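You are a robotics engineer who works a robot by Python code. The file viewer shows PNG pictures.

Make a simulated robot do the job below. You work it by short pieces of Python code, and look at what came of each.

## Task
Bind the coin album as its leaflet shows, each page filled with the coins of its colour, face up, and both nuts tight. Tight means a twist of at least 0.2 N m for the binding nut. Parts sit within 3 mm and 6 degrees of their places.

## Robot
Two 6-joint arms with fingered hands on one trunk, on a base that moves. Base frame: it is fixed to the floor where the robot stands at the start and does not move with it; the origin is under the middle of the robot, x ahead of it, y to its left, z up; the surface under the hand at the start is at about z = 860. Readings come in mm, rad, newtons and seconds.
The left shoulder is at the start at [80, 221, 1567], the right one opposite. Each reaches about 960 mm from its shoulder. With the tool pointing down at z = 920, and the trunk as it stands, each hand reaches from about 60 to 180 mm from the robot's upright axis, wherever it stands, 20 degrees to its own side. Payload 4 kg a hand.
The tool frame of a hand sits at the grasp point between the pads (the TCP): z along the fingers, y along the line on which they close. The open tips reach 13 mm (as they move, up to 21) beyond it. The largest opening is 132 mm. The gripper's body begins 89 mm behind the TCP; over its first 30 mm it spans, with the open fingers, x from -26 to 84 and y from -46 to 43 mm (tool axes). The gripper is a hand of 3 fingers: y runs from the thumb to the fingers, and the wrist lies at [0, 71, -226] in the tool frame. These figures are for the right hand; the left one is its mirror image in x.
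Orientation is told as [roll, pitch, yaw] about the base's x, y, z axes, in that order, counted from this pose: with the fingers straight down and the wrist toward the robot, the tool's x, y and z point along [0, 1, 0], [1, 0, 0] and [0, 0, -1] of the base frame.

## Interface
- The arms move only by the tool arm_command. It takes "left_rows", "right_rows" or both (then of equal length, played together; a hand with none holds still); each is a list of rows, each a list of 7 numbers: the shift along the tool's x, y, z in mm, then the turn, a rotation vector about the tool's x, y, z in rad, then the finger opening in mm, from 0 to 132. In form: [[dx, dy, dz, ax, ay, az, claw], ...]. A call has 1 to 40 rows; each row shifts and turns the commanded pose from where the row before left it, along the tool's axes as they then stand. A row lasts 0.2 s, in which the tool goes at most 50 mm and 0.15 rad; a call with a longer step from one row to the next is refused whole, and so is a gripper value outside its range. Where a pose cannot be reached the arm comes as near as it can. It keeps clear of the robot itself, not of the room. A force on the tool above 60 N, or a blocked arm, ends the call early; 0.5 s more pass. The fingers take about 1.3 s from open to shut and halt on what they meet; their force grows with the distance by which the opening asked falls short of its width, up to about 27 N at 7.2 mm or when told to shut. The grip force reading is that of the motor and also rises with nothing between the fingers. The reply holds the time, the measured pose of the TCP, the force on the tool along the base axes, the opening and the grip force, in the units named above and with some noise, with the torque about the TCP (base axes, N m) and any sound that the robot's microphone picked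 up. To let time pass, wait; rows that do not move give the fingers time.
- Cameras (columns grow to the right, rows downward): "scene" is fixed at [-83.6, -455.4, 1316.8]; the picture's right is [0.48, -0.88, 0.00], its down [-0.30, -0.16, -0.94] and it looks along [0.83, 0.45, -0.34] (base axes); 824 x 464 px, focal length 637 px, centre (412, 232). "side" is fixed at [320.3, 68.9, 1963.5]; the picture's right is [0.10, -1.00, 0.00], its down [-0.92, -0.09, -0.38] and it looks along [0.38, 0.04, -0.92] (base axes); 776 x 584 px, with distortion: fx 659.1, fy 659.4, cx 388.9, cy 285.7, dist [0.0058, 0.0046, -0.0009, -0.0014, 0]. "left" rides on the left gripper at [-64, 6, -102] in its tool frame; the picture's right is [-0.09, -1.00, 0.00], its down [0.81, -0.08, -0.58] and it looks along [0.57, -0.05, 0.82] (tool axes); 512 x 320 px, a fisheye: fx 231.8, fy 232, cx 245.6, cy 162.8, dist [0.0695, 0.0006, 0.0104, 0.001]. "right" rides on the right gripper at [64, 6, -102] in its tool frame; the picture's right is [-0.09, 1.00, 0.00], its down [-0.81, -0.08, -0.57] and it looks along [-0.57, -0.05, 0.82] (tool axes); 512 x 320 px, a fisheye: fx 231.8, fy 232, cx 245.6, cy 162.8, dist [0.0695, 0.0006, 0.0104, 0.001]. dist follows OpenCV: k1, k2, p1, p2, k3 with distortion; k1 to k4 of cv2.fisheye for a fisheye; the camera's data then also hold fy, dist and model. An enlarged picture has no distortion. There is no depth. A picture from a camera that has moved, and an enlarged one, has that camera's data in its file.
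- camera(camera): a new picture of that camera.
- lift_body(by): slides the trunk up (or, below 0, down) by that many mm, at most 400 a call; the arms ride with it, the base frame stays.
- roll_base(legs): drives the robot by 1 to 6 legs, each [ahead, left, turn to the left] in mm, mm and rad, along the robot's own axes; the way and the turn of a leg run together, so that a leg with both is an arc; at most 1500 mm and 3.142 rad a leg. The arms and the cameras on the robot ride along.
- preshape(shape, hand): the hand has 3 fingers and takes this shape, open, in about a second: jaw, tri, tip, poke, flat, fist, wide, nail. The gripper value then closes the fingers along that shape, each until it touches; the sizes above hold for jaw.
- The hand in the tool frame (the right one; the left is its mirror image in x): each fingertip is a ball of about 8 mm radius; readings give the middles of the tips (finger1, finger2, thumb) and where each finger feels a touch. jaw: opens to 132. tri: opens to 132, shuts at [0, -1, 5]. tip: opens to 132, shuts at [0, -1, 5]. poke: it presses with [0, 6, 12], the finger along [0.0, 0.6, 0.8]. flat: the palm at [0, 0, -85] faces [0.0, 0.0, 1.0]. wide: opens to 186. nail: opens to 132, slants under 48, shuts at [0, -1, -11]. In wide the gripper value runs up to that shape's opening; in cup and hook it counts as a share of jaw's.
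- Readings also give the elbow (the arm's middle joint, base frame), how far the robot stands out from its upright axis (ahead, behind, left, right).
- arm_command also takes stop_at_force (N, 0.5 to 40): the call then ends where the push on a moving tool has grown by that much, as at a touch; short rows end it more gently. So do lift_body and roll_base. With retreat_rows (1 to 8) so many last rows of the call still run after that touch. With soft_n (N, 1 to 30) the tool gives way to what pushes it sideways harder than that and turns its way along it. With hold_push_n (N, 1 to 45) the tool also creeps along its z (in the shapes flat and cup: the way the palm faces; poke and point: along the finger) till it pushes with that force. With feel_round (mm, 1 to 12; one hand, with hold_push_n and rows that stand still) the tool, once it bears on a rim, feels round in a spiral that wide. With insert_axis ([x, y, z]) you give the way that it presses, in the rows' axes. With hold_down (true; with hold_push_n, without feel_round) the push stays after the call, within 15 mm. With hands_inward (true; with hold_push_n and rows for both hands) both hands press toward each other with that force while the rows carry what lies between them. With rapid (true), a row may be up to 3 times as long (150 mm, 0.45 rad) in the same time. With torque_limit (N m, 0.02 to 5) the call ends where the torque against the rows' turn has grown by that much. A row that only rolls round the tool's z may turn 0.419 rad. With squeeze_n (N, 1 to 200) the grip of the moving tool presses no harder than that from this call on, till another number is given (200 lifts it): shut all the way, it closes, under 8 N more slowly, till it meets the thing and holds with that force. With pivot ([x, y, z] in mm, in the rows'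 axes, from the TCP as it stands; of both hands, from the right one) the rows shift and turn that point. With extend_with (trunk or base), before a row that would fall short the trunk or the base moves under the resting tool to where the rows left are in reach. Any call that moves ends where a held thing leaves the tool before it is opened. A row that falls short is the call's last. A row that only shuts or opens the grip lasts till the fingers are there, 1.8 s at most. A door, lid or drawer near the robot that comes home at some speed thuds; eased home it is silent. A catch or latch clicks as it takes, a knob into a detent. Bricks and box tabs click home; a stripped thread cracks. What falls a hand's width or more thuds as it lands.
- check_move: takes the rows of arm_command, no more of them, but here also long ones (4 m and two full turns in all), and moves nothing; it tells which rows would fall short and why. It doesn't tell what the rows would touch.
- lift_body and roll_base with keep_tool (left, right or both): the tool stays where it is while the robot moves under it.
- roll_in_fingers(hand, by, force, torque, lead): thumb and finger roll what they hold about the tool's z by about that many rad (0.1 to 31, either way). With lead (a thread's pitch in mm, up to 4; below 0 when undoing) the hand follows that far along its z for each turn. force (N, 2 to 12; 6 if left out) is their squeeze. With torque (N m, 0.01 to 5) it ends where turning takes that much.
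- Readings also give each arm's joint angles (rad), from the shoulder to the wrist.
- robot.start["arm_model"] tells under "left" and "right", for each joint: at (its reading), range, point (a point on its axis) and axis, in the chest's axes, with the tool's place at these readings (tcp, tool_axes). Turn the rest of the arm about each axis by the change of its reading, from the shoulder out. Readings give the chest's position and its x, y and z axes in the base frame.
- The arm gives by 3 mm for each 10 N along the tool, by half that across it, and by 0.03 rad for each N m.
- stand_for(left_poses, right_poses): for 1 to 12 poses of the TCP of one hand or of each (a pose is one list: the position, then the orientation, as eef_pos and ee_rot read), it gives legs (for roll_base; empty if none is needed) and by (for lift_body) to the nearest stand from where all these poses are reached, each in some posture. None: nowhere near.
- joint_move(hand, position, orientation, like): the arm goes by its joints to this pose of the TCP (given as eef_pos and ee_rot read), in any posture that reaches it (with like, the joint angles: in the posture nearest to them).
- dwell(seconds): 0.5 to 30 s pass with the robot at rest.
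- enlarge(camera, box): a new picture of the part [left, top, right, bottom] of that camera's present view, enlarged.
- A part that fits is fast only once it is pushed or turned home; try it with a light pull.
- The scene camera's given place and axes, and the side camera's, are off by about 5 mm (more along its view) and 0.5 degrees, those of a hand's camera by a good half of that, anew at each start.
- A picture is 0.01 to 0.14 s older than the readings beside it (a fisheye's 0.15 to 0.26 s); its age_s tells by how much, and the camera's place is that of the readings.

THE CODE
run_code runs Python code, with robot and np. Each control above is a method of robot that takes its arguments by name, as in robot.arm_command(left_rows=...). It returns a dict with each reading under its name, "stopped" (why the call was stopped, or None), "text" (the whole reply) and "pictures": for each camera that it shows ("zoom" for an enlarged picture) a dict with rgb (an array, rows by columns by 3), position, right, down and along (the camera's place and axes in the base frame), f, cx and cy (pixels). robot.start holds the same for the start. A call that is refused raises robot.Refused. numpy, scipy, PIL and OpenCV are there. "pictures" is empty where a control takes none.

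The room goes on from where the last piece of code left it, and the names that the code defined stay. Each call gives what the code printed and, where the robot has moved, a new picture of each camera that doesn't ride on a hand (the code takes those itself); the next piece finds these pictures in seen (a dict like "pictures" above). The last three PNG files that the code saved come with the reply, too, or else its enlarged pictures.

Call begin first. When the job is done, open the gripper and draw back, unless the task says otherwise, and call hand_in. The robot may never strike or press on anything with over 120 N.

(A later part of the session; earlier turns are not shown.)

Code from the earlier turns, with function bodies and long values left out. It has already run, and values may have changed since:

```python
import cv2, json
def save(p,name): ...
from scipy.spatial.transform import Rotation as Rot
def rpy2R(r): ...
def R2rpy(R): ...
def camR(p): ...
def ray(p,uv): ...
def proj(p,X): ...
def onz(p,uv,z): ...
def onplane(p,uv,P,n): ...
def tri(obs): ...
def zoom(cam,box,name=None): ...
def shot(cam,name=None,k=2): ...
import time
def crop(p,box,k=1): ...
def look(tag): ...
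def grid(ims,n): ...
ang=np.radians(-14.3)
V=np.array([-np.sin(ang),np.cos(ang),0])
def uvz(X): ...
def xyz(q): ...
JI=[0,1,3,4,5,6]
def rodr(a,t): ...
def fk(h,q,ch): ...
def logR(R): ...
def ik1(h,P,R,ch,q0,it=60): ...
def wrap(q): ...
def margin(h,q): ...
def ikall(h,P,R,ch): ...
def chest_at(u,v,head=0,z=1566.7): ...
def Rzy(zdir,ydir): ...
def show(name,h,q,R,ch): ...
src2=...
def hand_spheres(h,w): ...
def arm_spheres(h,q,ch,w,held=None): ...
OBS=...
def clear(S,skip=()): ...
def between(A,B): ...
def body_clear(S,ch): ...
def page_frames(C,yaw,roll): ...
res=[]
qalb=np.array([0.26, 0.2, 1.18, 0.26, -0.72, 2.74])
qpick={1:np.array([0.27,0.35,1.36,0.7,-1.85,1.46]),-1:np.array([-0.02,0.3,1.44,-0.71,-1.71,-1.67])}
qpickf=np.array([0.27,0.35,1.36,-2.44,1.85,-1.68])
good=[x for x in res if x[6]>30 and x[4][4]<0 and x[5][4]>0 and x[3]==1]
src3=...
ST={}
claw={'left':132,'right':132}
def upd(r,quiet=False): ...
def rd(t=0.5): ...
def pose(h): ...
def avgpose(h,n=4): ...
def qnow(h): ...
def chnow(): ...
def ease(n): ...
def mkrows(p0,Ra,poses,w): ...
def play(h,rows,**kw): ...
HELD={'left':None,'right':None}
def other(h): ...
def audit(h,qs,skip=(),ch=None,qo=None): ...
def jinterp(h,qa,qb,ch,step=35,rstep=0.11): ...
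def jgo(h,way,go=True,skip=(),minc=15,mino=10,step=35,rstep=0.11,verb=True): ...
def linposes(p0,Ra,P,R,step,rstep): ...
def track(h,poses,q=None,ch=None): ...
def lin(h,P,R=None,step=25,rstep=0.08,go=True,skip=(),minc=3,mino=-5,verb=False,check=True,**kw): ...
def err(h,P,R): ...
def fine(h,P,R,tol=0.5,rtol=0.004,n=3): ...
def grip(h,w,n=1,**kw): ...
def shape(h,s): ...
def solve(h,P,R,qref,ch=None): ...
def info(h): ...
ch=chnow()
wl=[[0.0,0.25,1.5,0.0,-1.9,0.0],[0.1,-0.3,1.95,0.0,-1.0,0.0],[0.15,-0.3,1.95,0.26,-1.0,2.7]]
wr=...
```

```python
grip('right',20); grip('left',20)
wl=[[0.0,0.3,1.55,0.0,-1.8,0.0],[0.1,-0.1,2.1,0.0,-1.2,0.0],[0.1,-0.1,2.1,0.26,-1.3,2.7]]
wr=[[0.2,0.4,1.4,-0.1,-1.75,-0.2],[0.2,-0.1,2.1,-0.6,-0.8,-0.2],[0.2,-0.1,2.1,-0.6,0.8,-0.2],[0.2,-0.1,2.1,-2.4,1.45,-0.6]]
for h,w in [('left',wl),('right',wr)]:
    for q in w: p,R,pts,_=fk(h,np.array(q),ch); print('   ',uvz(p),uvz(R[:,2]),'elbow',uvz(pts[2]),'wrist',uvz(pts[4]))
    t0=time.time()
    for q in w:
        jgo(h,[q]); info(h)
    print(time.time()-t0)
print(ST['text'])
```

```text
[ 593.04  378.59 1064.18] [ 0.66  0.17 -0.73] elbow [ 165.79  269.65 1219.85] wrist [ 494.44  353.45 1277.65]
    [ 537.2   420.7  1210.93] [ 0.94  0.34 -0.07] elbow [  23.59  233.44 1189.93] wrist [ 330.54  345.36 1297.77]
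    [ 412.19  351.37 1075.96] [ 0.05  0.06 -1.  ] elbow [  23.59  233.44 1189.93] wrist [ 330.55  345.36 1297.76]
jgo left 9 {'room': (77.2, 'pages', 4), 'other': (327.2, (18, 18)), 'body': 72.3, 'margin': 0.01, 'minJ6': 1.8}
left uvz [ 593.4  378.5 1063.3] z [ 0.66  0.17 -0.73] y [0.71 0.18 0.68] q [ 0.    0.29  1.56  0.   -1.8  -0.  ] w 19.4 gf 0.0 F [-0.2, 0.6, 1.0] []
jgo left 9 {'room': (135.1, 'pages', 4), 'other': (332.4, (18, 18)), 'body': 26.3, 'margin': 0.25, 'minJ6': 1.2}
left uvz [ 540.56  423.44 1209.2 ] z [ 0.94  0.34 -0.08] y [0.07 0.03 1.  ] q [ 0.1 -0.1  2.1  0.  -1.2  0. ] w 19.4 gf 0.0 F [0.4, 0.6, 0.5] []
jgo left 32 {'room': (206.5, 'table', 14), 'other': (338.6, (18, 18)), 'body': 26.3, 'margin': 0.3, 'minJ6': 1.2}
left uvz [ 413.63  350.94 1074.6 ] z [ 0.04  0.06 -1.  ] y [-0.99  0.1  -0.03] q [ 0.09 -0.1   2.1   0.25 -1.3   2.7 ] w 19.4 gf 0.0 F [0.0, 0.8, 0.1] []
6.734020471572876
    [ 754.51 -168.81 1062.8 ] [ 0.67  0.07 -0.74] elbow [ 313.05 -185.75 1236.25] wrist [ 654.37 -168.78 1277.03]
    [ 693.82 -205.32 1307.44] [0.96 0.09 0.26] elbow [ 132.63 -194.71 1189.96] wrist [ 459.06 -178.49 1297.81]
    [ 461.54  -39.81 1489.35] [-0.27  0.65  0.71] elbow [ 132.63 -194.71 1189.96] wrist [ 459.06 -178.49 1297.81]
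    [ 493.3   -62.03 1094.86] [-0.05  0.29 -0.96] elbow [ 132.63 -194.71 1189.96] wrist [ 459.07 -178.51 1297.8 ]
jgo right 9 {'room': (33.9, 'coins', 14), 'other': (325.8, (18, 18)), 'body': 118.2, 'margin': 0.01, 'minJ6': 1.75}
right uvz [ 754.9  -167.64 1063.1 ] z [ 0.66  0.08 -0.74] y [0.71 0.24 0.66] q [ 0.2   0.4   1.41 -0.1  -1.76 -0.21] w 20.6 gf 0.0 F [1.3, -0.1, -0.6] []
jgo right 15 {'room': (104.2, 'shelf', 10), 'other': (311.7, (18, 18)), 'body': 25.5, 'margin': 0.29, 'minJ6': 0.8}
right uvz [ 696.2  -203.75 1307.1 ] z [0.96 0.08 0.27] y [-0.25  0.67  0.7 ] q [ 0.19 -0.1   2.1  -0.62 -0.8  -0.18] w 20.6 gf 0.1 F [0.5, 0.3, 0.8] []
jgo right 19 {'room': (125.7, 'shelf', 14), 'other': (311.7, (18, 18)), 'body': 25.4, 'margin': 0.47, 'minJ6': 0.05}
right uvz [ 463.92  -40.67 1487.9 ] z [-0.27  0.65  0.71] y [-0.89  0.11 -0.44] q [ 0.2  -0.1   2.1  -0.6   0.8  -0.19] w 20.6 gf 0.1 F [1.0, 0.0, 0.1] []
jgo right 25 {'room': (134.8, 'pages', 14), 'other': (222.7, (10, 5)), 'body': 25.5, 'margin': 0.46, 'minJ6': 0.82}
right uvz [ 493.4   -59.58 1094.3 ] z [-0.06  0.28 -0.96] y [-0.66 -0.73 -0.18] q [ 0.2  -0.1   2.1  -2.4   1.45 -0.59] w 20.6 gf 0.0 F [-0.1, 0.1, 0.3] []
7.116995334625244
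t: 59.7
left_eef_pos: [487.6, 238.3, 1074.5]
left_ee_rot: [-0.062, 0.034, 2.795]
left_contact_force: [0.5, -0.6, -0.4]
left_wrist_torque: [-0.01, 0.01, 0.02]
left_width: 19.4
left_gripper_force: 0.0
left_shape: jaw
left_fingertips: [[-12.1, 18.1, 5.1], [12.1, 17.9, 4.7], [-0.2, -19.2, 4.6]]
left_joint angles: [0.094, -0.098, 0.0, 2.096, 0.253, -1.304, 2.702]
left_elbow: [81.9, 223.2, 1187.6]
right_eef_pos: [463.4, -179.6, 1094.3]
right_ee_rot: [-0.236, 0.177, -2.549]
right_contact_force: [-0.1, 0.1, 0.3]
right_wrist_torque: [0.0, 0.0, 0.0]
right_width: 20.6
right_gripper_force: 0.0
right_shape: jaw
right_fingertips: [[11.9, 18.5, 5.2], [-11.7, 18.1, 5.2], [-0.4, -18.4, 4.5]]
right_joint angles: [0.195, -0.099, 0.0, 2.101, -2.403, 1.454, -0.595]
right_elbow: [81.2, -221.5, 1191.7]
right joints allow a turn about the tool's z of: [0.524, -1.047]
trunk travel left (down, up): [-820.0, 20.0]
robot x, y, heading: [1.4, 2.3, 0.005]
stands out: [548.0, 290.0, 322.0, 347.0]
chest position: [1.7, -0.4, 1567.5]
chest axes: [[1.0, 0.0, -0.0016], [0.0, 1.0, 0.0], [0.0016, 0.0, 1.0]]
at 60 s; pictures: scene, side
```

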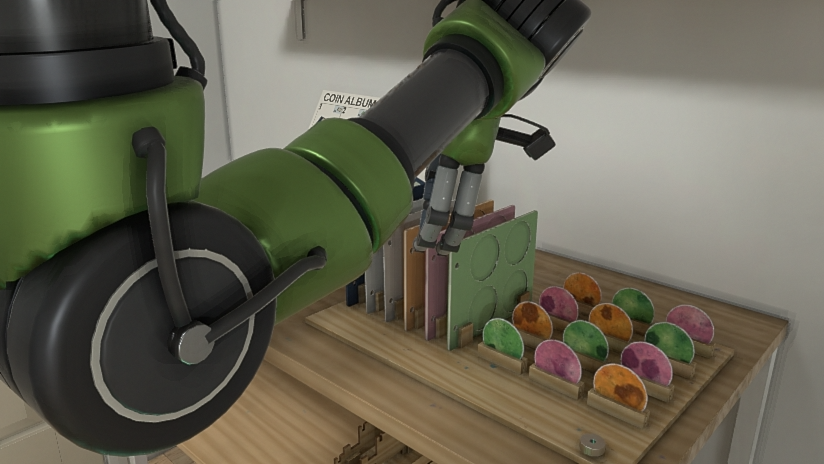

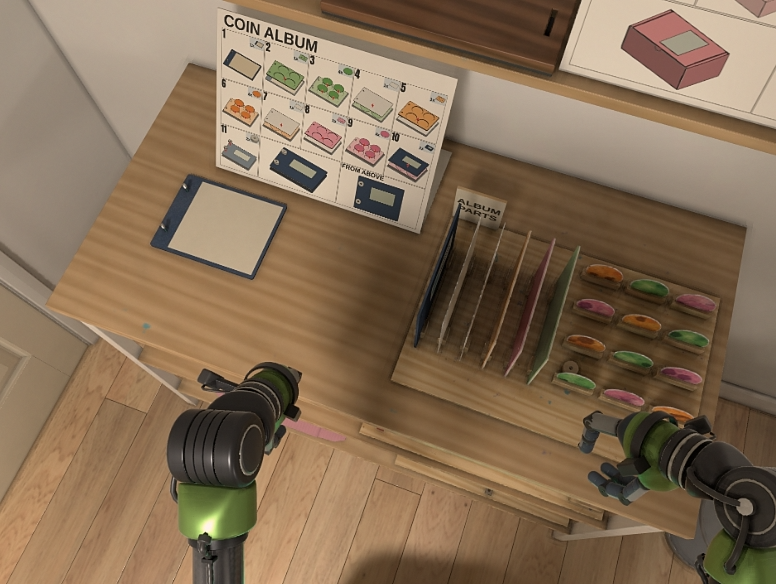

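```python
a=shot('left','a.png'); b=shot('right','b.png')
z=zoom('left',[156,60,356,220],'c.png'); print({k:v for k,v in z.items() if k!='rgb'},z['rgb'].shape); print({k:v for k,v in a.items() if k!='rgb'})
```

```text
{'position': array([ 497.6,  294.1, 1180. ]), 'right': array([ 0.97, -0.25,  0.04]), 'down': array([-0.24, -0.82,  0.52]), 'along': array([-0.1 , -0.52, -0.85]), 'f': 532.0, 'cx': 226.3, 'cy': 317.5, 'age_s': 0.158} (512, 512, 3)
{'position': array([ 497.6,  294.1, 1180. ]), 'right': array([ 0.97, -0.25,  0.04]), 'down': array([-0.24, -0.82,  0.52]), 'along': array([-0.1 , -0.52, -0.85]), 'f': 231.8, 'cx': 245.6, 'cy': 162.8, 'fy': 232.0, 'dist': array([0.07, 0.  , 0.01, 0.  ]), 'model': 'fisheye', 'age_s': 0.158}
at 60 s; pictures: a.png, b.png, c.png
```

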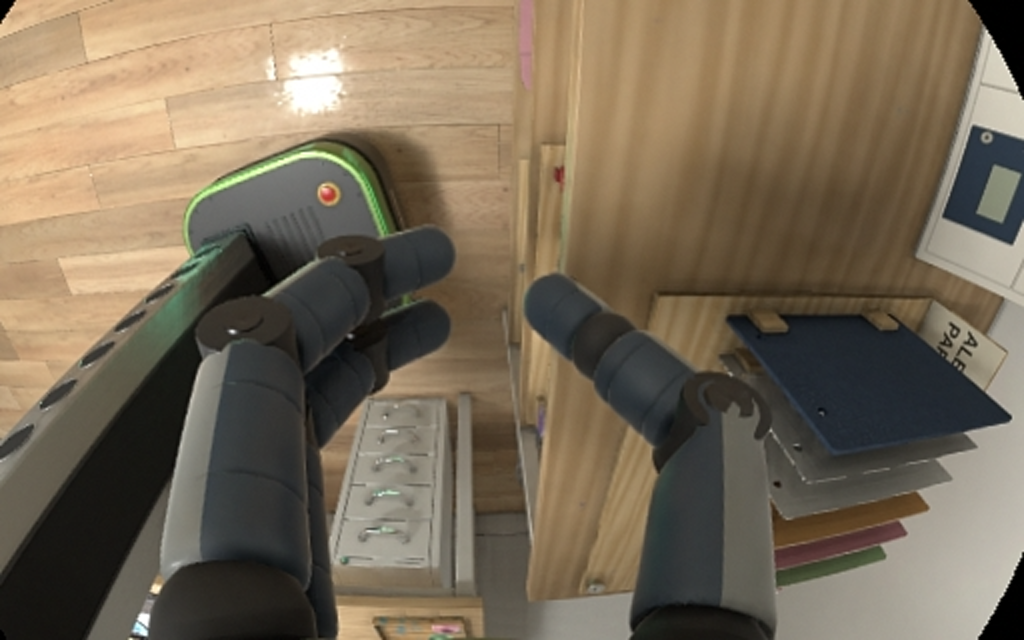

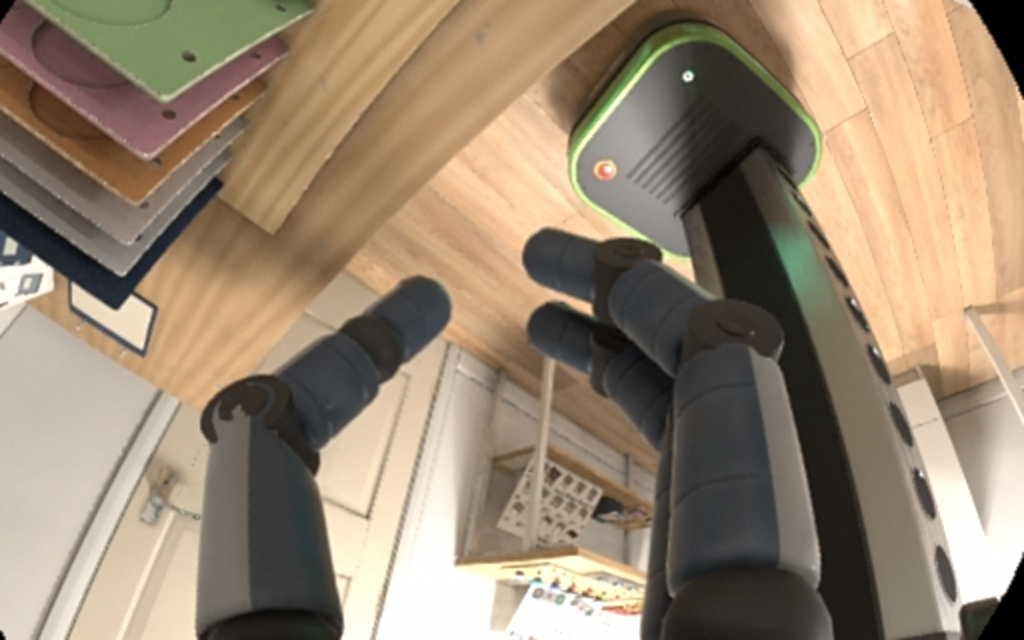

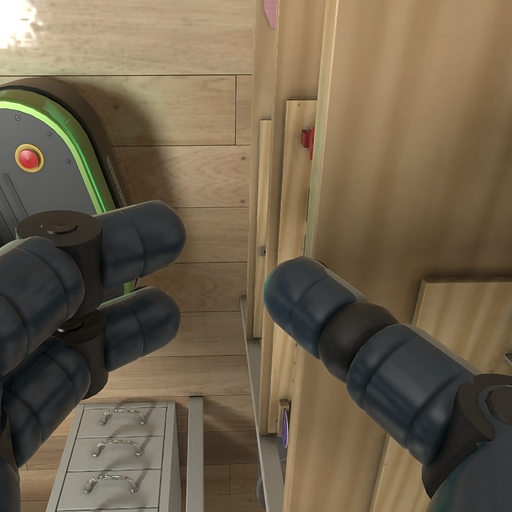

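```python
for n,q in [('door bottom',(345,270)),('door bottom2',(450,340)),('shelf leg',(550,358)),('wall',(600,415)),('other leg',(968,310))]: print(n,uvz(onz(b,np.array(q)/2,0)))
for q in [(350,150),(385,210),(400,290),(190,215)]: print('base',onz(a,np.array(q)/2,200))
print('lower shelf edge',uvz(onz(a,(257,50),450)),uvz(onz(a,(257,50),250)))
def base_to(u,v,head=0):
    x,y,hd=ST['robot x, y, heading']; d=xyz([u,v,0])[:2]-[x,y]
    c,s=np.cos(hd),np.sin(hd); legs=[[float(c*d[0]+s*d[1]),float(-s*d[0]+c*d[1]),0.0]]
    t=float(ang+head-hd)
    if abs(t)>0.02:
        r=upd(robot.roll_base(legs=[[0,0,t]])); x,y,hd=ST['robot x, y, heading']; d=xyz([u,v,0])[:2]-[x,y]
        c,s=np.cos(hd),np.sin(hd); legs=[[float(c*d[0]+s*d[1]),float(-s*d[0]+c*d[1]),0.0]]
    r=upd(robot.roll_base(legs=legs)); x,y,hd=ST['robot x, y, heading']; print('base',uvz([x,y,0]),hd-ang,'chest',uvz(ST['chest position']))
```

```text
door bottom [ 299.72 1227.06    0.  ]
door bottom2 [-222.47 1217.62    0.  ]
shelf leg [-559.66  958.29    0.  ]
wall [-1051.44  1062.59     0.  ]
other leg [-1356.95  -594.72     0.  ]
base [208.52 198.02 200.  ]
base [235.53  49.98 200.  ]
base [ 200.89 -146.02  200.  ]
base [-223.33  191.83  200.  ]
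lower shelf edge [473.83 353.07 450.  ] [491.44 338.05 250.  ]
at 60 s; pictures: none, as the robot has not moved
```

```python
base_to(0,300); base_to(180,300); rd(); print(ST['text']); info('left'); info('right')
```

```text
base [  3.33 299.09   0.  ] -0.012417916964810871 chest [   1.69  307.13 1567.3 ]
base [172.84 299.68   0.  ] -0.003417916964810863 chest [ 180.05  302.55 1567.1 ]
t: 65.8
left_eef_pos: [776.6, 355.5, 1073.5]
left_ee_rot: [-0.059, 0.042, 2.543]
left_contact_force: [-0.1, 0.2, 0.0]
left_mean force: [0.09, 0.23, 0.29]
left_wrist_torque: [0.0, -0.01, 0.03]
left_width: 19.4
left_gripper_force: 0.2
left_shape: jaw
left_fingertips: [[-12.1, 18.1, 5.1], [12.1, 17.9, 4.7], [-0.2, -19.2, 4.6]]
left_joint angles: [0.098, -0.099, 0.0, 2.094, 0.262, -1.299, 2.698]
left_elbow: [379.0, 442.0, 1189.5]
right_eef_pos: [647.9, -42.9, 1094.8]
right_ee_rot: [-0.236, 0.178, -2.803]
right_contact_force: [-0.2, 0.2, 0.8]
right_mean force: [-0.27, -0.12, -0.35]
right_wrist_torque: [0.04, 0.0, -0.03]
right_width: 20.6
right_gripper_force: 0.0
right_shape: jaw
right_fingertips: [[11.9, 18.5, 5.2], [-11.7, 18.1, 5.2], [-0.4, -18.4, 4.5]]
right_joint angles: [0.197, -0.098, 0.0, 2.101, -2.403, 1.456, -0.595]
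right_elbow: [268.5, 13.8, 1189.6]
trunk travel left (down, up): [-820.0, 20.0]
robot x, y, heading: [241.3, 247.6, -0.253]
stands out: [548.0, 290.0, 323.0, 347.0]
chest position: [246.9, 247.1, 1566.3]
chest axes: [[0.9679, -0.2514, -0.0014], [0.2514, 0.9679, 0.0], [0.0013, -0.0004, 1.0]]
left uvz [ 664.73  536.3  1073.5 ] z [ 0.06  0.04 -1.  ] y [-0.94  0.34 -0.04] q [ 0.1  -0.1   2.09  0.26 -1.3   2.7 ] w 19.4 gf 0.2 F [0.09, 0.23, 0.29] []
right uvz [ 638.42  118.46 1094.8 ] z [ 0.01  0.29 -0.96] y [-0.82 -0.55 -0.18] q [ 0.2  -0.1   2.1  -2.4   1.46 -0.59] w 20.6 gf 0.0 F [-0.27, -0.12, -0.35] []
at 66 s; pictures: scene, side
```

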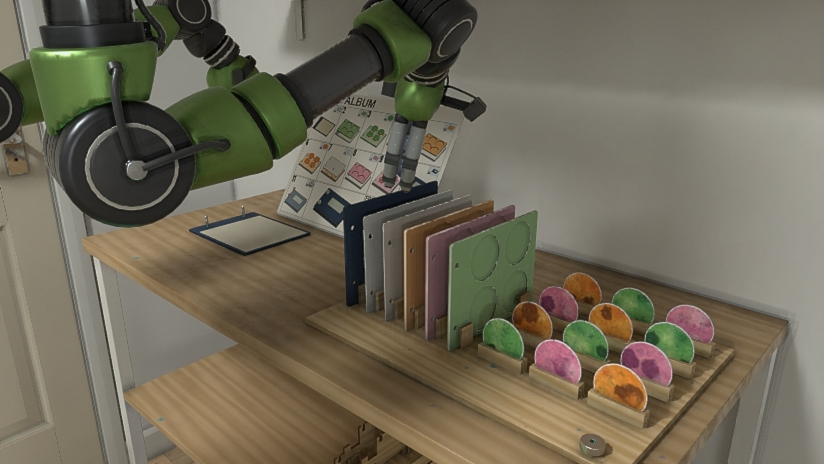

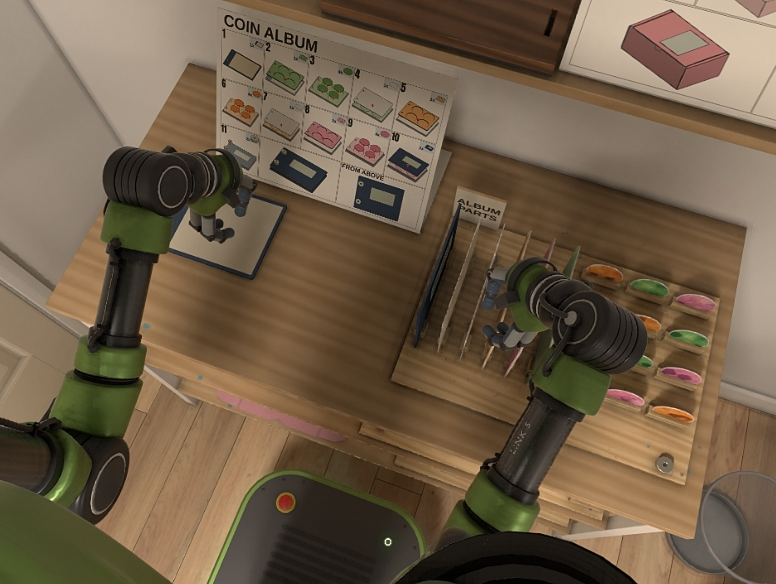

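```python
CAM0={'left':(np.array([-64,6,-102.]),np.array([[-0.09,-1,0],[0.81,-0.08,-0.58],[0.57,-0.05,0.82]])),'right':(np.array([64,6,-102.]),np.array([[-0.09,1,0],[-0.81,-0.08,-0.57],[-0.57,-0.05,0.82]]))}
# nominal mount from the pictures' own data
for h in ['left','right']:
    ps=[];Rs=[]
    for i in range(3):
        r=robot.camera(camera=h); p=r['pictures'][h]
        if i==0: print([k for k in r.keys()][:8])
        P,R=pose(h); ps.append(R.T@(p['position']-P)); Rs.append(camR(p)@R)
    print(h,np.array(ps),np.round(Rs[0],4).tolist())
rng=np.random.default_rng(1)
Lc=xyz([912,490,996]); Ln=xyz([-0.88,0,0.476])
def viewposes(h,target,normal,n,qref,drange=(220,330),cone=0.75,tries=3000,branch=-1):
    out=[]; ch=chnow(); cp,cR=CAM0[h]; u_,_,v_=np.linalg.svd(cR); cR=u_@v_
    for k in range(tries):
        d=normal+rng.normal(size=3)*0.45; d/=np.linalg.norm(d)
        if d@normal<cone: continue
        C=target+d*rng.uniform(*drange); al=-d+rng.normal(size=3)*0.08; al/=np.linalg.norm(al)
        rt=np.cross(rng.normal(size=3),al); rt/=np.linalg.norm(rt); Rc=np.array([rt,np.cross(al,rt),al])
        R=Rc.T@cR; P=C-R@cp
        q=ik1(h,P,R,ch,qref,it=25)
        if q is None or margin(h,q).min()<0.15 or q[4]*branch<0.35: continue
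        a=audit(h,[q])
        if a['room'][0]<50 or a['other'][0]<50 or a['body']<15: continue
        out.append(q)
        if len(out)>=60: break
    out=np.array(out); Rs=[fk(h,q,ch)[1] for q in out]; sel=[0]
    while len(sel)<min(n,len(out)):
        sel.append(int(np.argmax([min(np.linalg.norm(logR(R.T@Rs[s])) for s in sel) for R in Rs])))
    sel=list(out[sel]); q=qnow(h); o=[]
    while sel:
        i=int(np.argmin([np.linalg.norm(x-q) for x in sel])); q=sel.pop(i); o.append(q)
    return o
grip('left',132)
t0=time.time(); VL=viewposes('left',Lc,Ln,10,[0.1,0,1.7,0.5,-1.0,1.0]); print(time.time()-t0)
q=qnow('left')
for x in VL:
    print(x,audit('left',jinterp('left',q,x,chnow()))); q=x
```

```text
['stopped', 'text', 'taken', 'pictures']
left [[ -63.24    5.96 -103.5 ]
 [ -63.24    5.96 -103.5 ]
 [ -63.24    5.96 -103.5 ]] [[-0.0917, -0.9958, 0.0008], [0.815, -0.0755, -0.5746], [0.5722, -0.0521, 0.8185]]
['stopped', 'text', 'taken', 'pictures']
right [[  63.85    5.22 -102.33]
 [  63.85    5.22 -102.33]
 [  63.85    5.22 -102.33]] [[-0.0924, 0.9957, -0.001], [-0.8148, -0.0762, -0.5747], [-0.5723, -0.0523, 0.8183]]
1.19645357131958
[ 0.23 -0.04  1.75  1.05 -0.48  2.12] {'room': (75.8, 'leaf6', 14), 'other': (311.9, (18, 18)), 'body': 26.6, 'margin': 0.34, 'minJ6': 0.48}
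[ 0.12 -0.11  1.96  1.06 -1.25  0.69] {'room': (77.0, 'leaf6', 14), 'other': (238.1, (14, 16)), 'body': 26.1, 'margin': 0.61, 'minJ6': 0.5}
[ 0.03  0.06  1.67  0.47 -1.26  0.12] {'room': (73.3, 'leaf6', 6), 'other': (242.0, (14, 16)), 'body': 26.5, 'margin': 0.62, 'minJ6': 1.25}
[-0.38  0.29  1.52 -0.29 -1.79  0.08] {'room': (53.2, 'leaf5', 6), 'other': (156.6, (4, 16)), 'body': 27.3, 'margin': 0.22, 'minJ6': 1.29}
[ 0.11 -0.21  1.77 -0.27 -0.8  -1.26] {'room': (57.7, 'leaf5', 6), 'other': (165.5, (4, 16)), 'body': 17.2, 'margin': 0.26, 'minJ6': 0.8}
[ 0.43 -0.07  1.68  0.64 -1.38 -1.42] {'room': (58.4, 'album', 14), 'other': (307.8, (21, 21)), 'body': 21.2, 'margin': 0.63, 'minJ6': 0.83}
[ 0.36  0.03  1.02  1.63 -1.06 -1.69] {'room': (60.5, 'album', 0), 'other': (313.4, (18, 18)), 'body': 31.6, 'margin': 0.65, 'minJ6': 1.06}
[ 0.34 -0.03  1.07  2.01 -1.34 -1.02] {'room': (62.7, 'album', 1), 'other': (314.6, (18, 18)), 'body': 35.4, 'margin': 0.67, 'minJ6': 1.08}
[ 0.12 -0.16  1.69  2.08 -0.53  0.28] {'room': (70.9, 'table', 3), 'other': (309.9, (21, 21)), 'body': 23.4, 'margin': 0.7, 'minJ6': 0.53}
[-0.44 -0.08  1.54 -0.42 -0.39  1.43] {'room': (63.7, 'leaf2', 14), 'other': (160.7, (4, 16)), 'body': 20.4, 'margin': 0.85, 'minJ6': 0.39}
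at 67 s; pictures: scene, side
```

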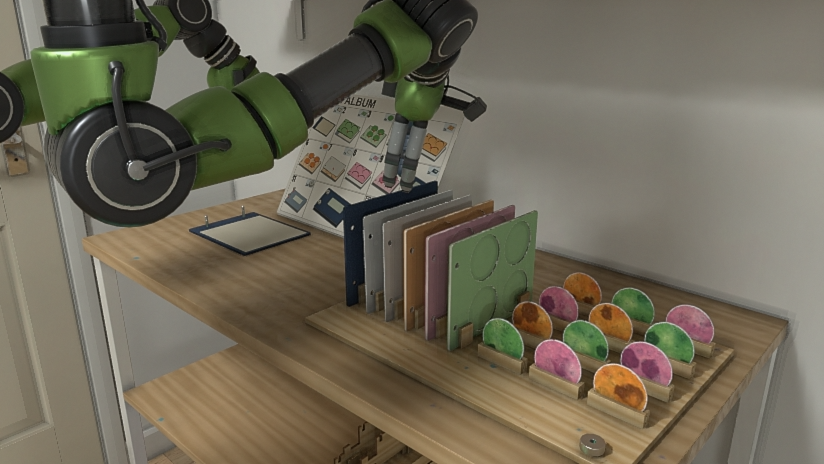

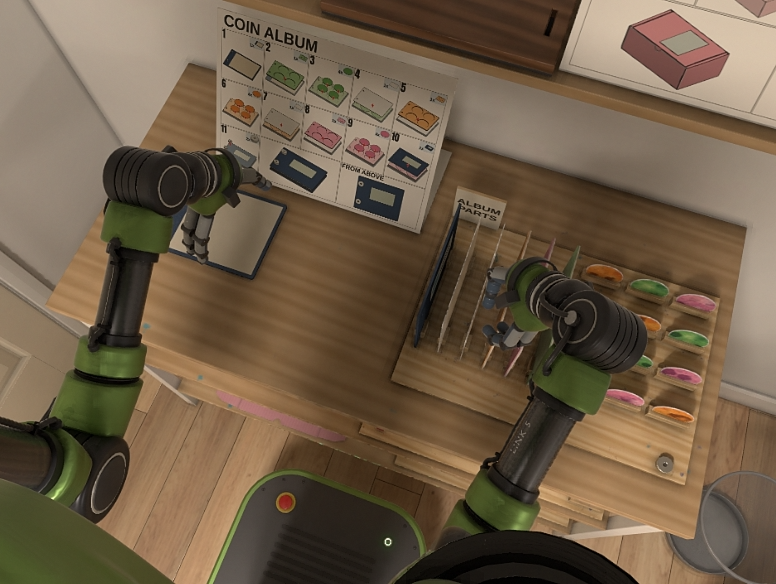

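```python
import pickle
VIEWS=[]
def view(h,boxes=([146,53,366,273],),n=3):
    P,R,ft=avgpose(h,n); out=[]
    for b in boxes:
        z=dict(zoom(h,list(b))); z.update(hand=h,P=P,R=R); out.append(z)
    return out
t0=time.time()
for x in VL:
    jgo('left',[x],verb=False); VIEWS+=view('left')
print(time.time()-t0)
save(grid([cv2.resize(v['rgb'],(384,384)) for v in VIEWS],4),'a.png')
for v in VIEWS: print(v['R'].T@(v['position']-v['P']),v['f'],v['cx'],v['cy'])
```

```text
46.396273374557495
[ -62.68    6.84 -101.88] 468.9 228.6 255.3
[ -64.72    4.74 -102.58] 468.9 228.6 255.3
[ -65.8     5.4  -101.16] 468.9 228.6 255.3
[ -65.72    7.03 -102.64] 468.9 228.6 255.3
[ -63.23    8.24 -101.08] 468.9 228.6 255.3
[ -63.29    7.81 -101.27] 468.9 228.6 255.3
[ -65.87    7.56 -100.32] 468.9 228.6 255.3
[ -64.95    5.9  -101.71] 468.9 228.6 255.3
[ -63.05    4.6  -102.02] 468.9 228.6 255.3
[ -65.49    4.91 -100.82] 468.9 228.6 255.3
at 116 s; pictures: scene, side, a.png
```

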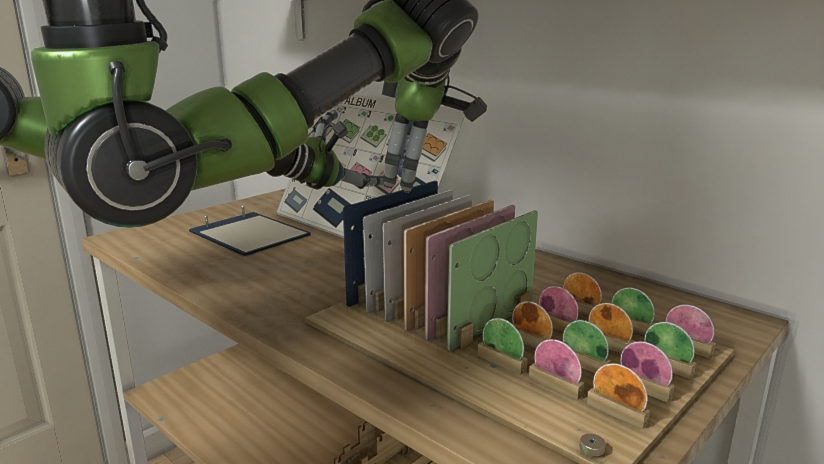

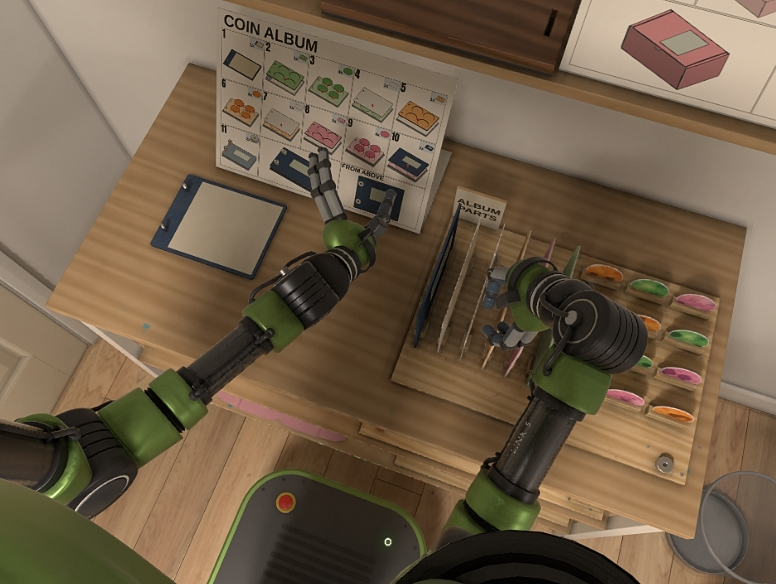

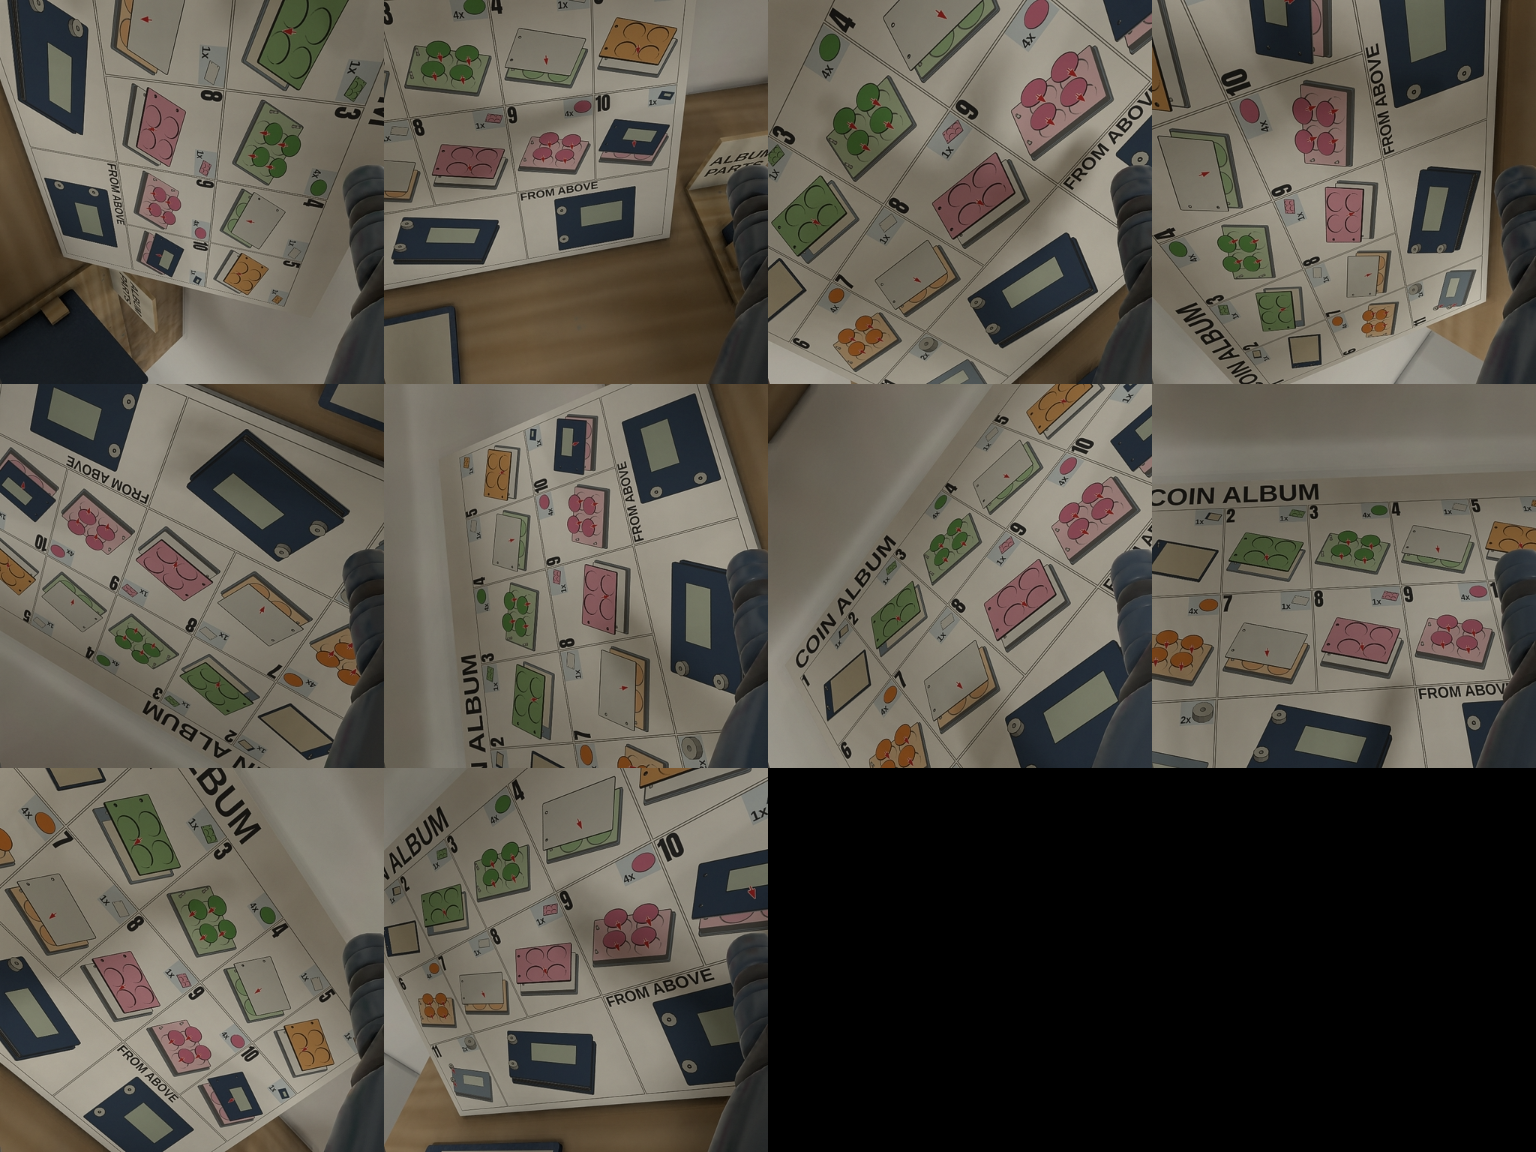

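```python
cRl=np.array([[-0.0917,-0.9958,0.0008],[0.815,-0.0755,-0.5746],[0.5722,-0.0521,0.8185]])
for v in VIEWS: print(v['position']-(v['P']+v['R']@CAM0['left'][0]), 1000*logR(camR(v).T@(cRl@v['R'].T)), uvz(v['P']))
QLH=np.array([0.35,-0.15,2.05,0.26,-1.3,2.3])
jgo('left',[[0.1,-0.2,2.0,-0.1,-0.9,1.8],QLH])
grip('right',132)
VR=viewposes('right',xyz([912,430,996]),Ln,9,[-0.3,0.1,1.6,-1.8,1.0,0.0],branch=1)
q=qnow('right')
for x in VR:
    print(x,audit('right',jinterp('right',q,x,chnow()))); q=x
```

```text
[-1.03 -0.99 -0.64] [-3.29 -1.48 -0.14] [ 821.27  565.51 1089.  ]
[-0.82 -1.04  0.82] [2.57 1.26 4.23] [ 776.78  445.98 1148.07]
[ 0.12 -2.07  0.11] [-0.36  2.52  1.61] [ 841.5   460.07 1075.07]
[-0.62 -1.9   0.65] [ 0.29 -0.08 -0.62] [ 820.05  375.55 1053.53]
[ 0.18 -2.35  0.94] [0.01 0.48 2.55] [734.43 524.25 995.1 ]
[ 0.93 -0.76  1.69] [1.36 1.71 0.3 ] [ 715.83  512.9  1049.9 ]
[-0.28 -1.18  2.7 ] [-1.41  0.51 -1.62] [ 755.66  504.68 1028.3 ]
[-0.2  -0.18  0.96] [ 0.01  1.05 -2.61] [ 748.29  533.59 1073.1 ]
[-0.11 -1.67  0.23] [-2.15  1.82 -0.36] [ 807.1   544.15 1120.47]
[ 1.24 -1.77  0.33] [-0.47  1.93 -0.94] [ 800.08  386.29 1062.07]
jgo left 25 {'room': (67.4, 'leaf3', 14), 'other': (176.0, (4, 16)), 'body': 19.7, 'margin': 0.52, 'minJ6': 0.41}
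[-0.53  0.42  1.37 -2.62  1.05 -2.08] {'room': (13.6, 'pages', 10), 'other': (159.7, (0, 0)), 'body': 24.9, 'margin': 0.24, 'minJ6': 1.05}
[-0.56  0.43  1.45 -2.69  1.24 -2.25] {'room': (51.5, 'shelf', 4), 'other': (145.0, (16, 0)), 'body': 51.8, 'margin': 0.17, 'minJ6': 1.09}
[-0.43  0.35  1.36 -2.38  1.19 -2.8 ] {'room': (63.5, 'shelf', 4), 'other': (146.5, (14, 16)), 'body': 41.1, 'margin': 0.2, 'minJ6': 1.19}
[-0.37  0.22  1.54 -2.16  1.05 -2.72] {'room': (69.7, 'leaf6', 10), 'other': (152.9, (14, 16)), 'body': 15.9, 'margin': 0.22, 'minJ6': 1.05}
[-0.15  0.26  1.27 -1.7   1.42 -2.84] {'room': (53.5, 'pages', 5), 'other': (178.6, (14, 16)), 'body': 19.5, 'margin': 0.16, 'minJ6': 1.09}
[-0.7   0.44  0.44 -0.    0.77  1.29] {'room': (-0.6, 'pages', 3), 'other': (72.1, (6, 5)), 'body': 38.1, 'margin': 0.19, 'minJ6': 0.77}
[-0.41  0.34  1.11 -2.51  1.03  2.65] {'room': (45.3, 'pages', 24), 'other': (38.3, (14, 16)), 'body': 38.3, 'margin': 0.35, 'minJ6': 0.78}
[-0.23  0.25  1.42 -2.53  1.45  2.41] {'room': (47.3, 'pages', 5), 'other': (176.1, (4, 5)), 'body': 37.8, 'margin': 0.34, 'minJ6': 1.1}
[-0.2   0.33  1.36 -2.34  1.56  2.69] {'room': (55.0, 'pages', 0), 'other': (225.0, (14, 16)), 'body': 40.8, 'margin': 0.31, 'minJ6': 1.47}
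at 123 s; pictures: scene, side
```

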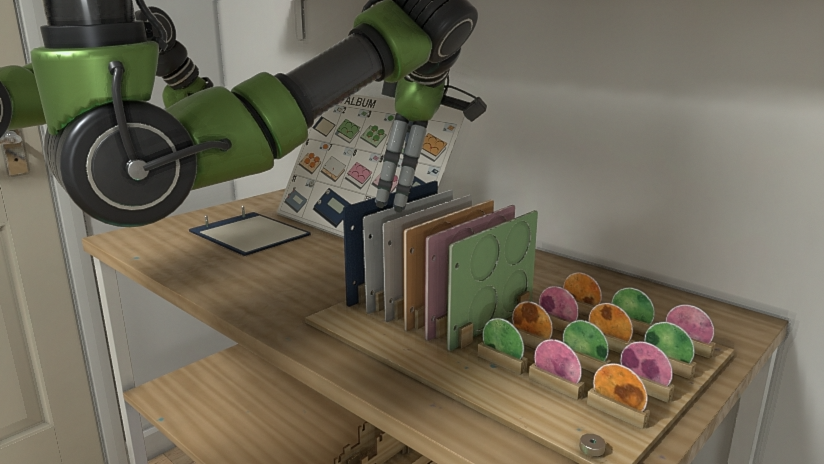

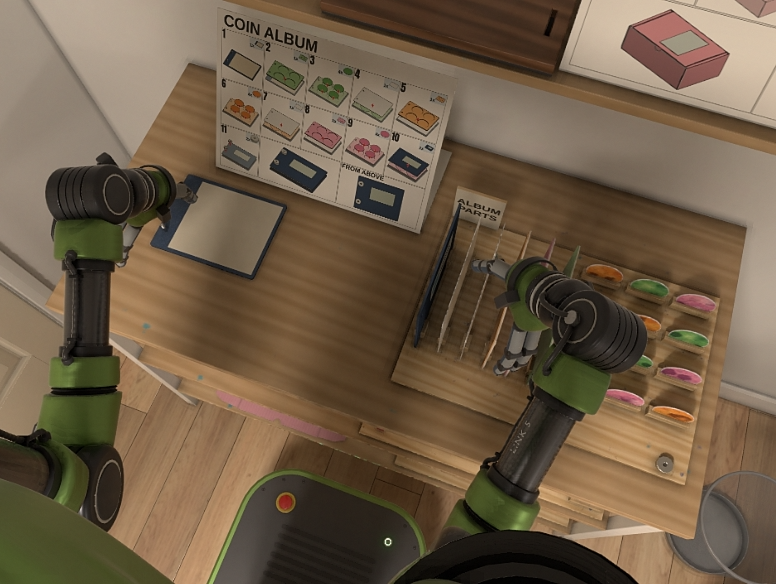

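```python
src4='''
def okseg(h,qa,qb,ch,B,minc,mino,skip=()):
    n=int(np.abs(qb-qa).max()/0.08)+2
    for t in np.linspace(0,1,n):
        q=qa+(qb-qa)*t; A=arm_spheres(h,q,ch,ST[h+'_width'],HELD[h])
        if clear(A,skip)[0]<minc or between(A,B)[0]<mino or body_clear(A,ch)<8: return False
    return True
def plan(h,qb,minc=35,mino=35,skip=(),qa=None):
    ch=chnow(); qa=qnow(h) if qa is None else np.array(qa,float); qb=np.array(qb,float); o=other(h); B=arm_spheres(o,qnow(o),ch,ST[o+'_width'],HELD[o])
    a=audit(h,[qa,qb],skip); minc=min(minc,a['room'][0]-2); mino=min(mino,a['other'][0]-2)
    if okseg(h,qa,qb,ch,B,minc,mino,skip): return [qb]
    rg=np.random.default_rng(0)
    for k in range(400):
        s=0.1+k*0.002; d=rg.normal(size=6)*s*np.array([1,1,1,1,1,0.5])
        vs=[qa+(qb-qa)*rg.uniform(0.25,0.75)+d] if k%2 else [qa+(qb-qa)*0.15+d,qa+(qb-qa)*0.85+d]
        if any(margin(h,v).min()<0.08 or v[4]*np.sign(qa[4])<0.25 for v in vs): continue
        w=[qa]+vs+[qb]
        if all(okseg(h,w[i],w[i+1],ch,B,minc,mino,skip) for i in range(len(w)-1)): return w[1:]
    raise RuntimeError('no path')
def pgo(h,qb,minc=35,mino=35,skip=(),verb=False,**kw):
    w=plan(h,qb,minc,mino,skip); return jgo(h,w,skip=skip,minc=0,mino=0,verb=verb,**kw)
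'''
exec(src4); open('kin.py','a').write(src4)
t0=time.time()
for i in [0,2,3,4,5,6,7,8]:
    try: w=plan('right',VR[i],minc=45,mino=45)
    except RuntimeError: print('skip',i); continue
    jgo('right',w); VIEWS+=view('right')
print(time.time()-t0)
save(grid([cv2.resize(v['rgb'],(384,384)) for v in VIEWS[10:]],4),'a.png')
```

```text
jgo right 36 {'room': (48.2, 'pages', 6), 'other': (70.8, (14, 1)), 'body': 9.7, 'margin': 0.23, 'minJ6': 1.05}
jgo right 7 {'room': (57.1, 'shelf', 4), 'other': (149.0, (14, 16)), 'body': 41.1, 'margin': 0.2, 'minJ6': 1.07}
jgo right 4 {'room': (70.2, 'leaf6', 10), 'other': (151.7, (14, 16)), 'body': 15.9, 'margin': 0.22, 'minJ6': 1.05}
jgo right 7 {'room': (54.5, 'pages', 5), 'other': (179.3, (14, 16)), 'body': 18.7, 'margin': 0.16, 'minJ6': 1.08}
jgo right 65 {'room': (53.9, 'pages', 24), 'other': (68.8, (14, 1)), 'body': 38.1, 'margin': 0.21, 'minJ6': 0.77}
jgo right 22 {'room': (49.8, 'pages', 24), 'other': (63.0, (14, 16)), 'body': 34.8, 'margin': 0.35, 'minJ6': 0.74}
jgo right 5 {'room': (48.9, 'pages', 5), 'other': (176.2, (4, 5)), 'body': 37.8, 'margin': 0.34, 'minJ6': 1.09}
jgo right 5 {'room': (54.0, 'pages', 0), 'other': (225.3, (14, 16)), 'body': 40.6, 'margin': 0.31, 'minJ6': 1.47}
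45.548787355422974
at 172 s; pictures: scene, side, a.png
```

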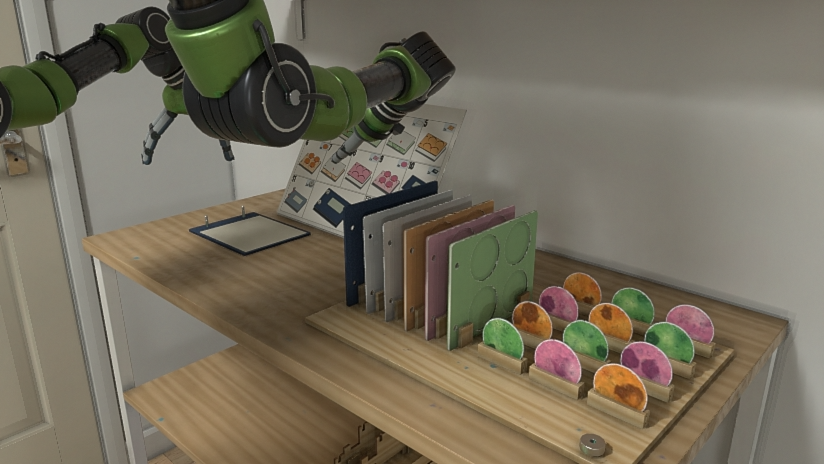

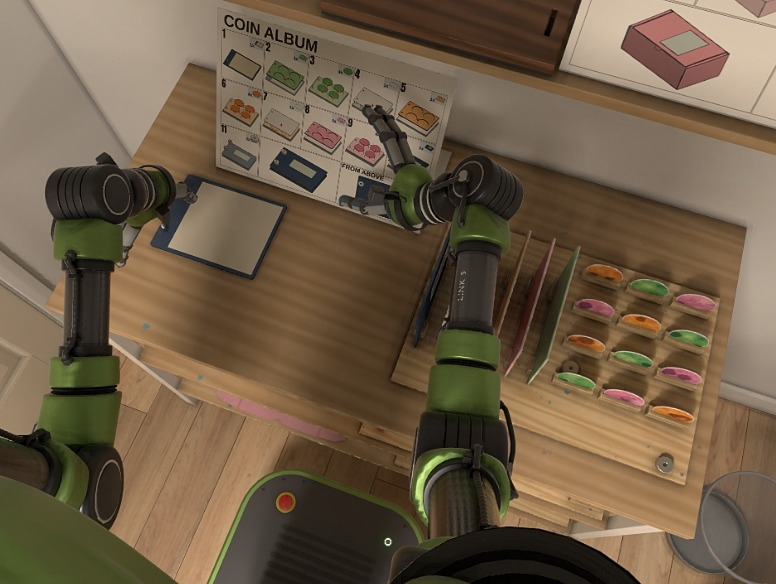

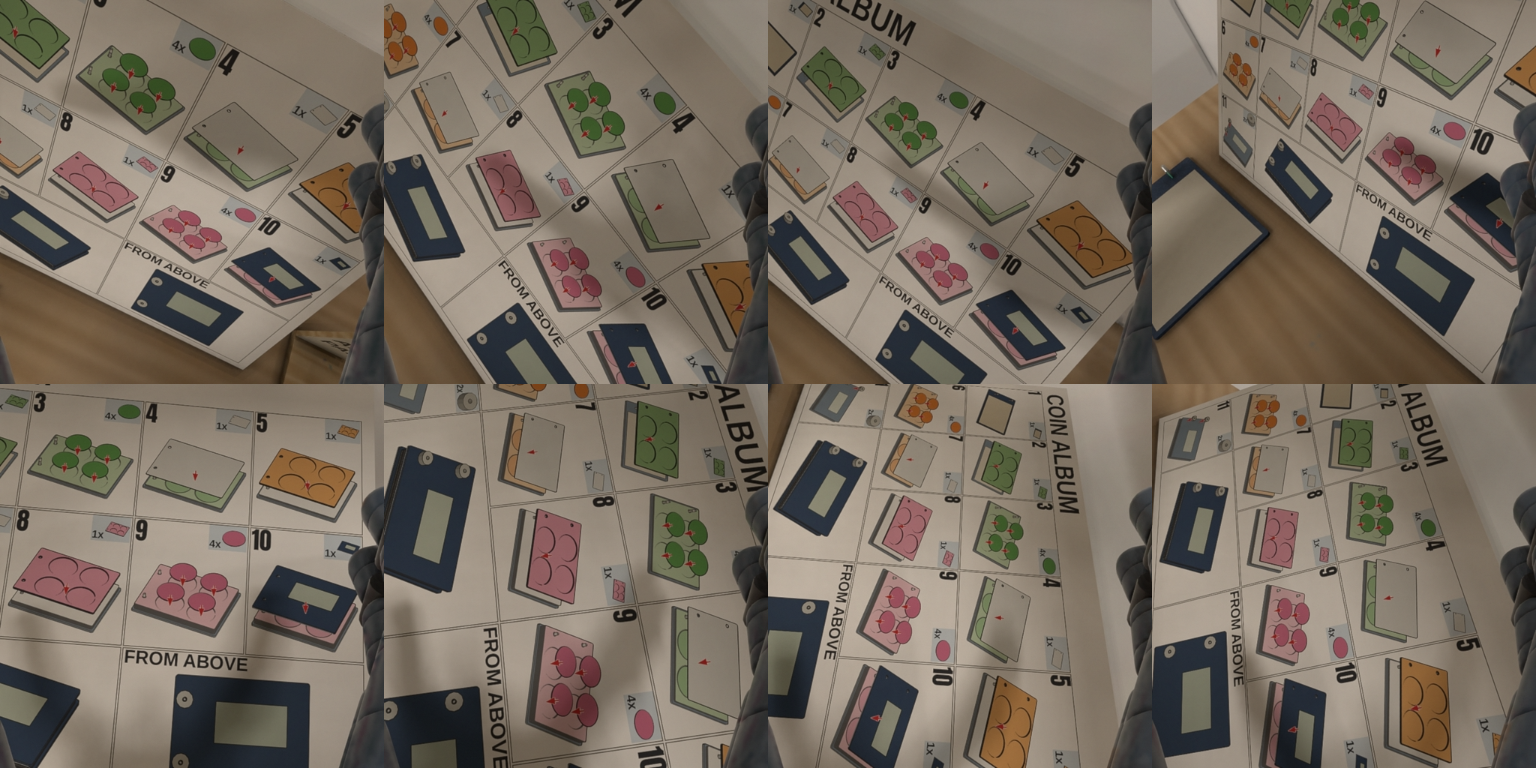

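```python
QRH=np.array([0.45,0.05,1.95,-2.4,1.5,-0.6])
pgo('right',QRH,verb=True); info('right')
fs=dict(zoom('side',[205,0,465,240])); fs['cam']='side'
fc=dict(zoom('scene',[265,80,485,240])); fc['cam']='scene'
O=xyz([985,700,1130]); EX=-V; EY=xyz([840,700,862])-O; EY/=np.linalg.norm(EY); K=2.0
gx,gy=np.meshgrid(np.arange(int(425*K))/K,np.arange(int(305*K))/K)
G=O+gx.reshape(-1,1)*EX+gy.reshape(-1,1)*EY
def rect(p):
    m=proj(p,G).astype(np.float32).reshape(gx.shape+(2,))
    g=cv2.cvtColor(p['rgb'],cv2.COLOR_RGB2GRAY).astype(np.float32)
    im=cv2.remap(g,m[...,0],m[...,1],cv2.INTER_CUBIC,borderValue=0)
    ok=(m[...,0]>3)&(m[...,1]>3)&(m[...,0]<g.shape[1]-4)&(m[...,1]<g.shape[0]-4)
    im=np.log(np.maximum(im,1)+10); im=cv2.GaussianBlur(im,(0,0),1.0)-cv2.GaussianBlur(im,(0,0),8)
    return im,ok
ref,_=rect(fs)
F=cv2.goodFeaturesToTrack(ref,150,0.05,28).reshape(-1,2).astype(int)
F=np.array([f for f in F if 45<f[0]<ref.shape[1]-45 and 45<f[1]<ref.shape[0]-45])
def match(p,hw=16,sr=26):
    im,ok=rect(p); out=[]
    for i,(x,y) in enumerate(F):
        t=ref[y-hw:y+hw+1,x-hw:x+hw+1]; s=im[y-hw-sr:y+hw+sr+1,x-hw-sr:x+hw+sr+1]
        c=cv2.matchTemplate(s,t,cv2.TM_CCOEFF_NORMED); j,k=np.unravel_index(c.argmax(),c.shape)
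        if c[j,k]<0.8 or min(j,k)==0 or max(j,k)==2*sr: continue
        dx=0.5*(c[j,k-1]-c[j,k+1])/(c[j,k-1]-2*c[j,k]+c[j,k+1]); dy=0.5*(c[j-1,k]-c[j+1,k])/(c[j-1,k]-2*c[j,k]+c[j+1,k])
        X,Y=x+k-sr+dx,y+j-sr+dy
        if not ok[int(Y)-hw:int(Y)+hw,int(X)-hw:int(X)+hw].all(): continue
        out.append((i,X,Y))
    out=np.array(out); H,m=cv2.findHomography(F[out[:,0].astype(int)].astype(float),out[:,1:],cv2.RANSAC,1.2)
    out=out[m.ravel()>0]
    return out[:,0].astype(int),proj(p,O+out[:,1:2]/K*EX+out[:,2:3]/K*EY)
OB=[]
for p in VIEWS+[fs,fc]:
    try: i,uv=match(p); OB.append((p,i,uv)); print(len(i),end=' ')
    except Exception as e: print('fail',end=' ')
```

```text
jgo right 37 {'room': (41.1, 'pages', 6), 'other': (228.8, (14, 16)), 'body': 50.2, 'margin': 0.36, 'minJ6': 1.5}
right uvz [ 677.28    0.81 1094.8 ] z [ 0.04  0.29 -0.96] y [-0.93 -0.35 -0.14] q [ 0.45  0.05  1.94 -2.4   1.5  -0.6 ] w 131.9 gf 0.1 F [-0.3, -0.2, 0.1] []
81 71 68 97 97 96 82 86 88 94 73 77 87 79 69 69 99 106 116 55
at 180 s; pictures: scene, side, 186_zoom.png, 187_zoom.png
```

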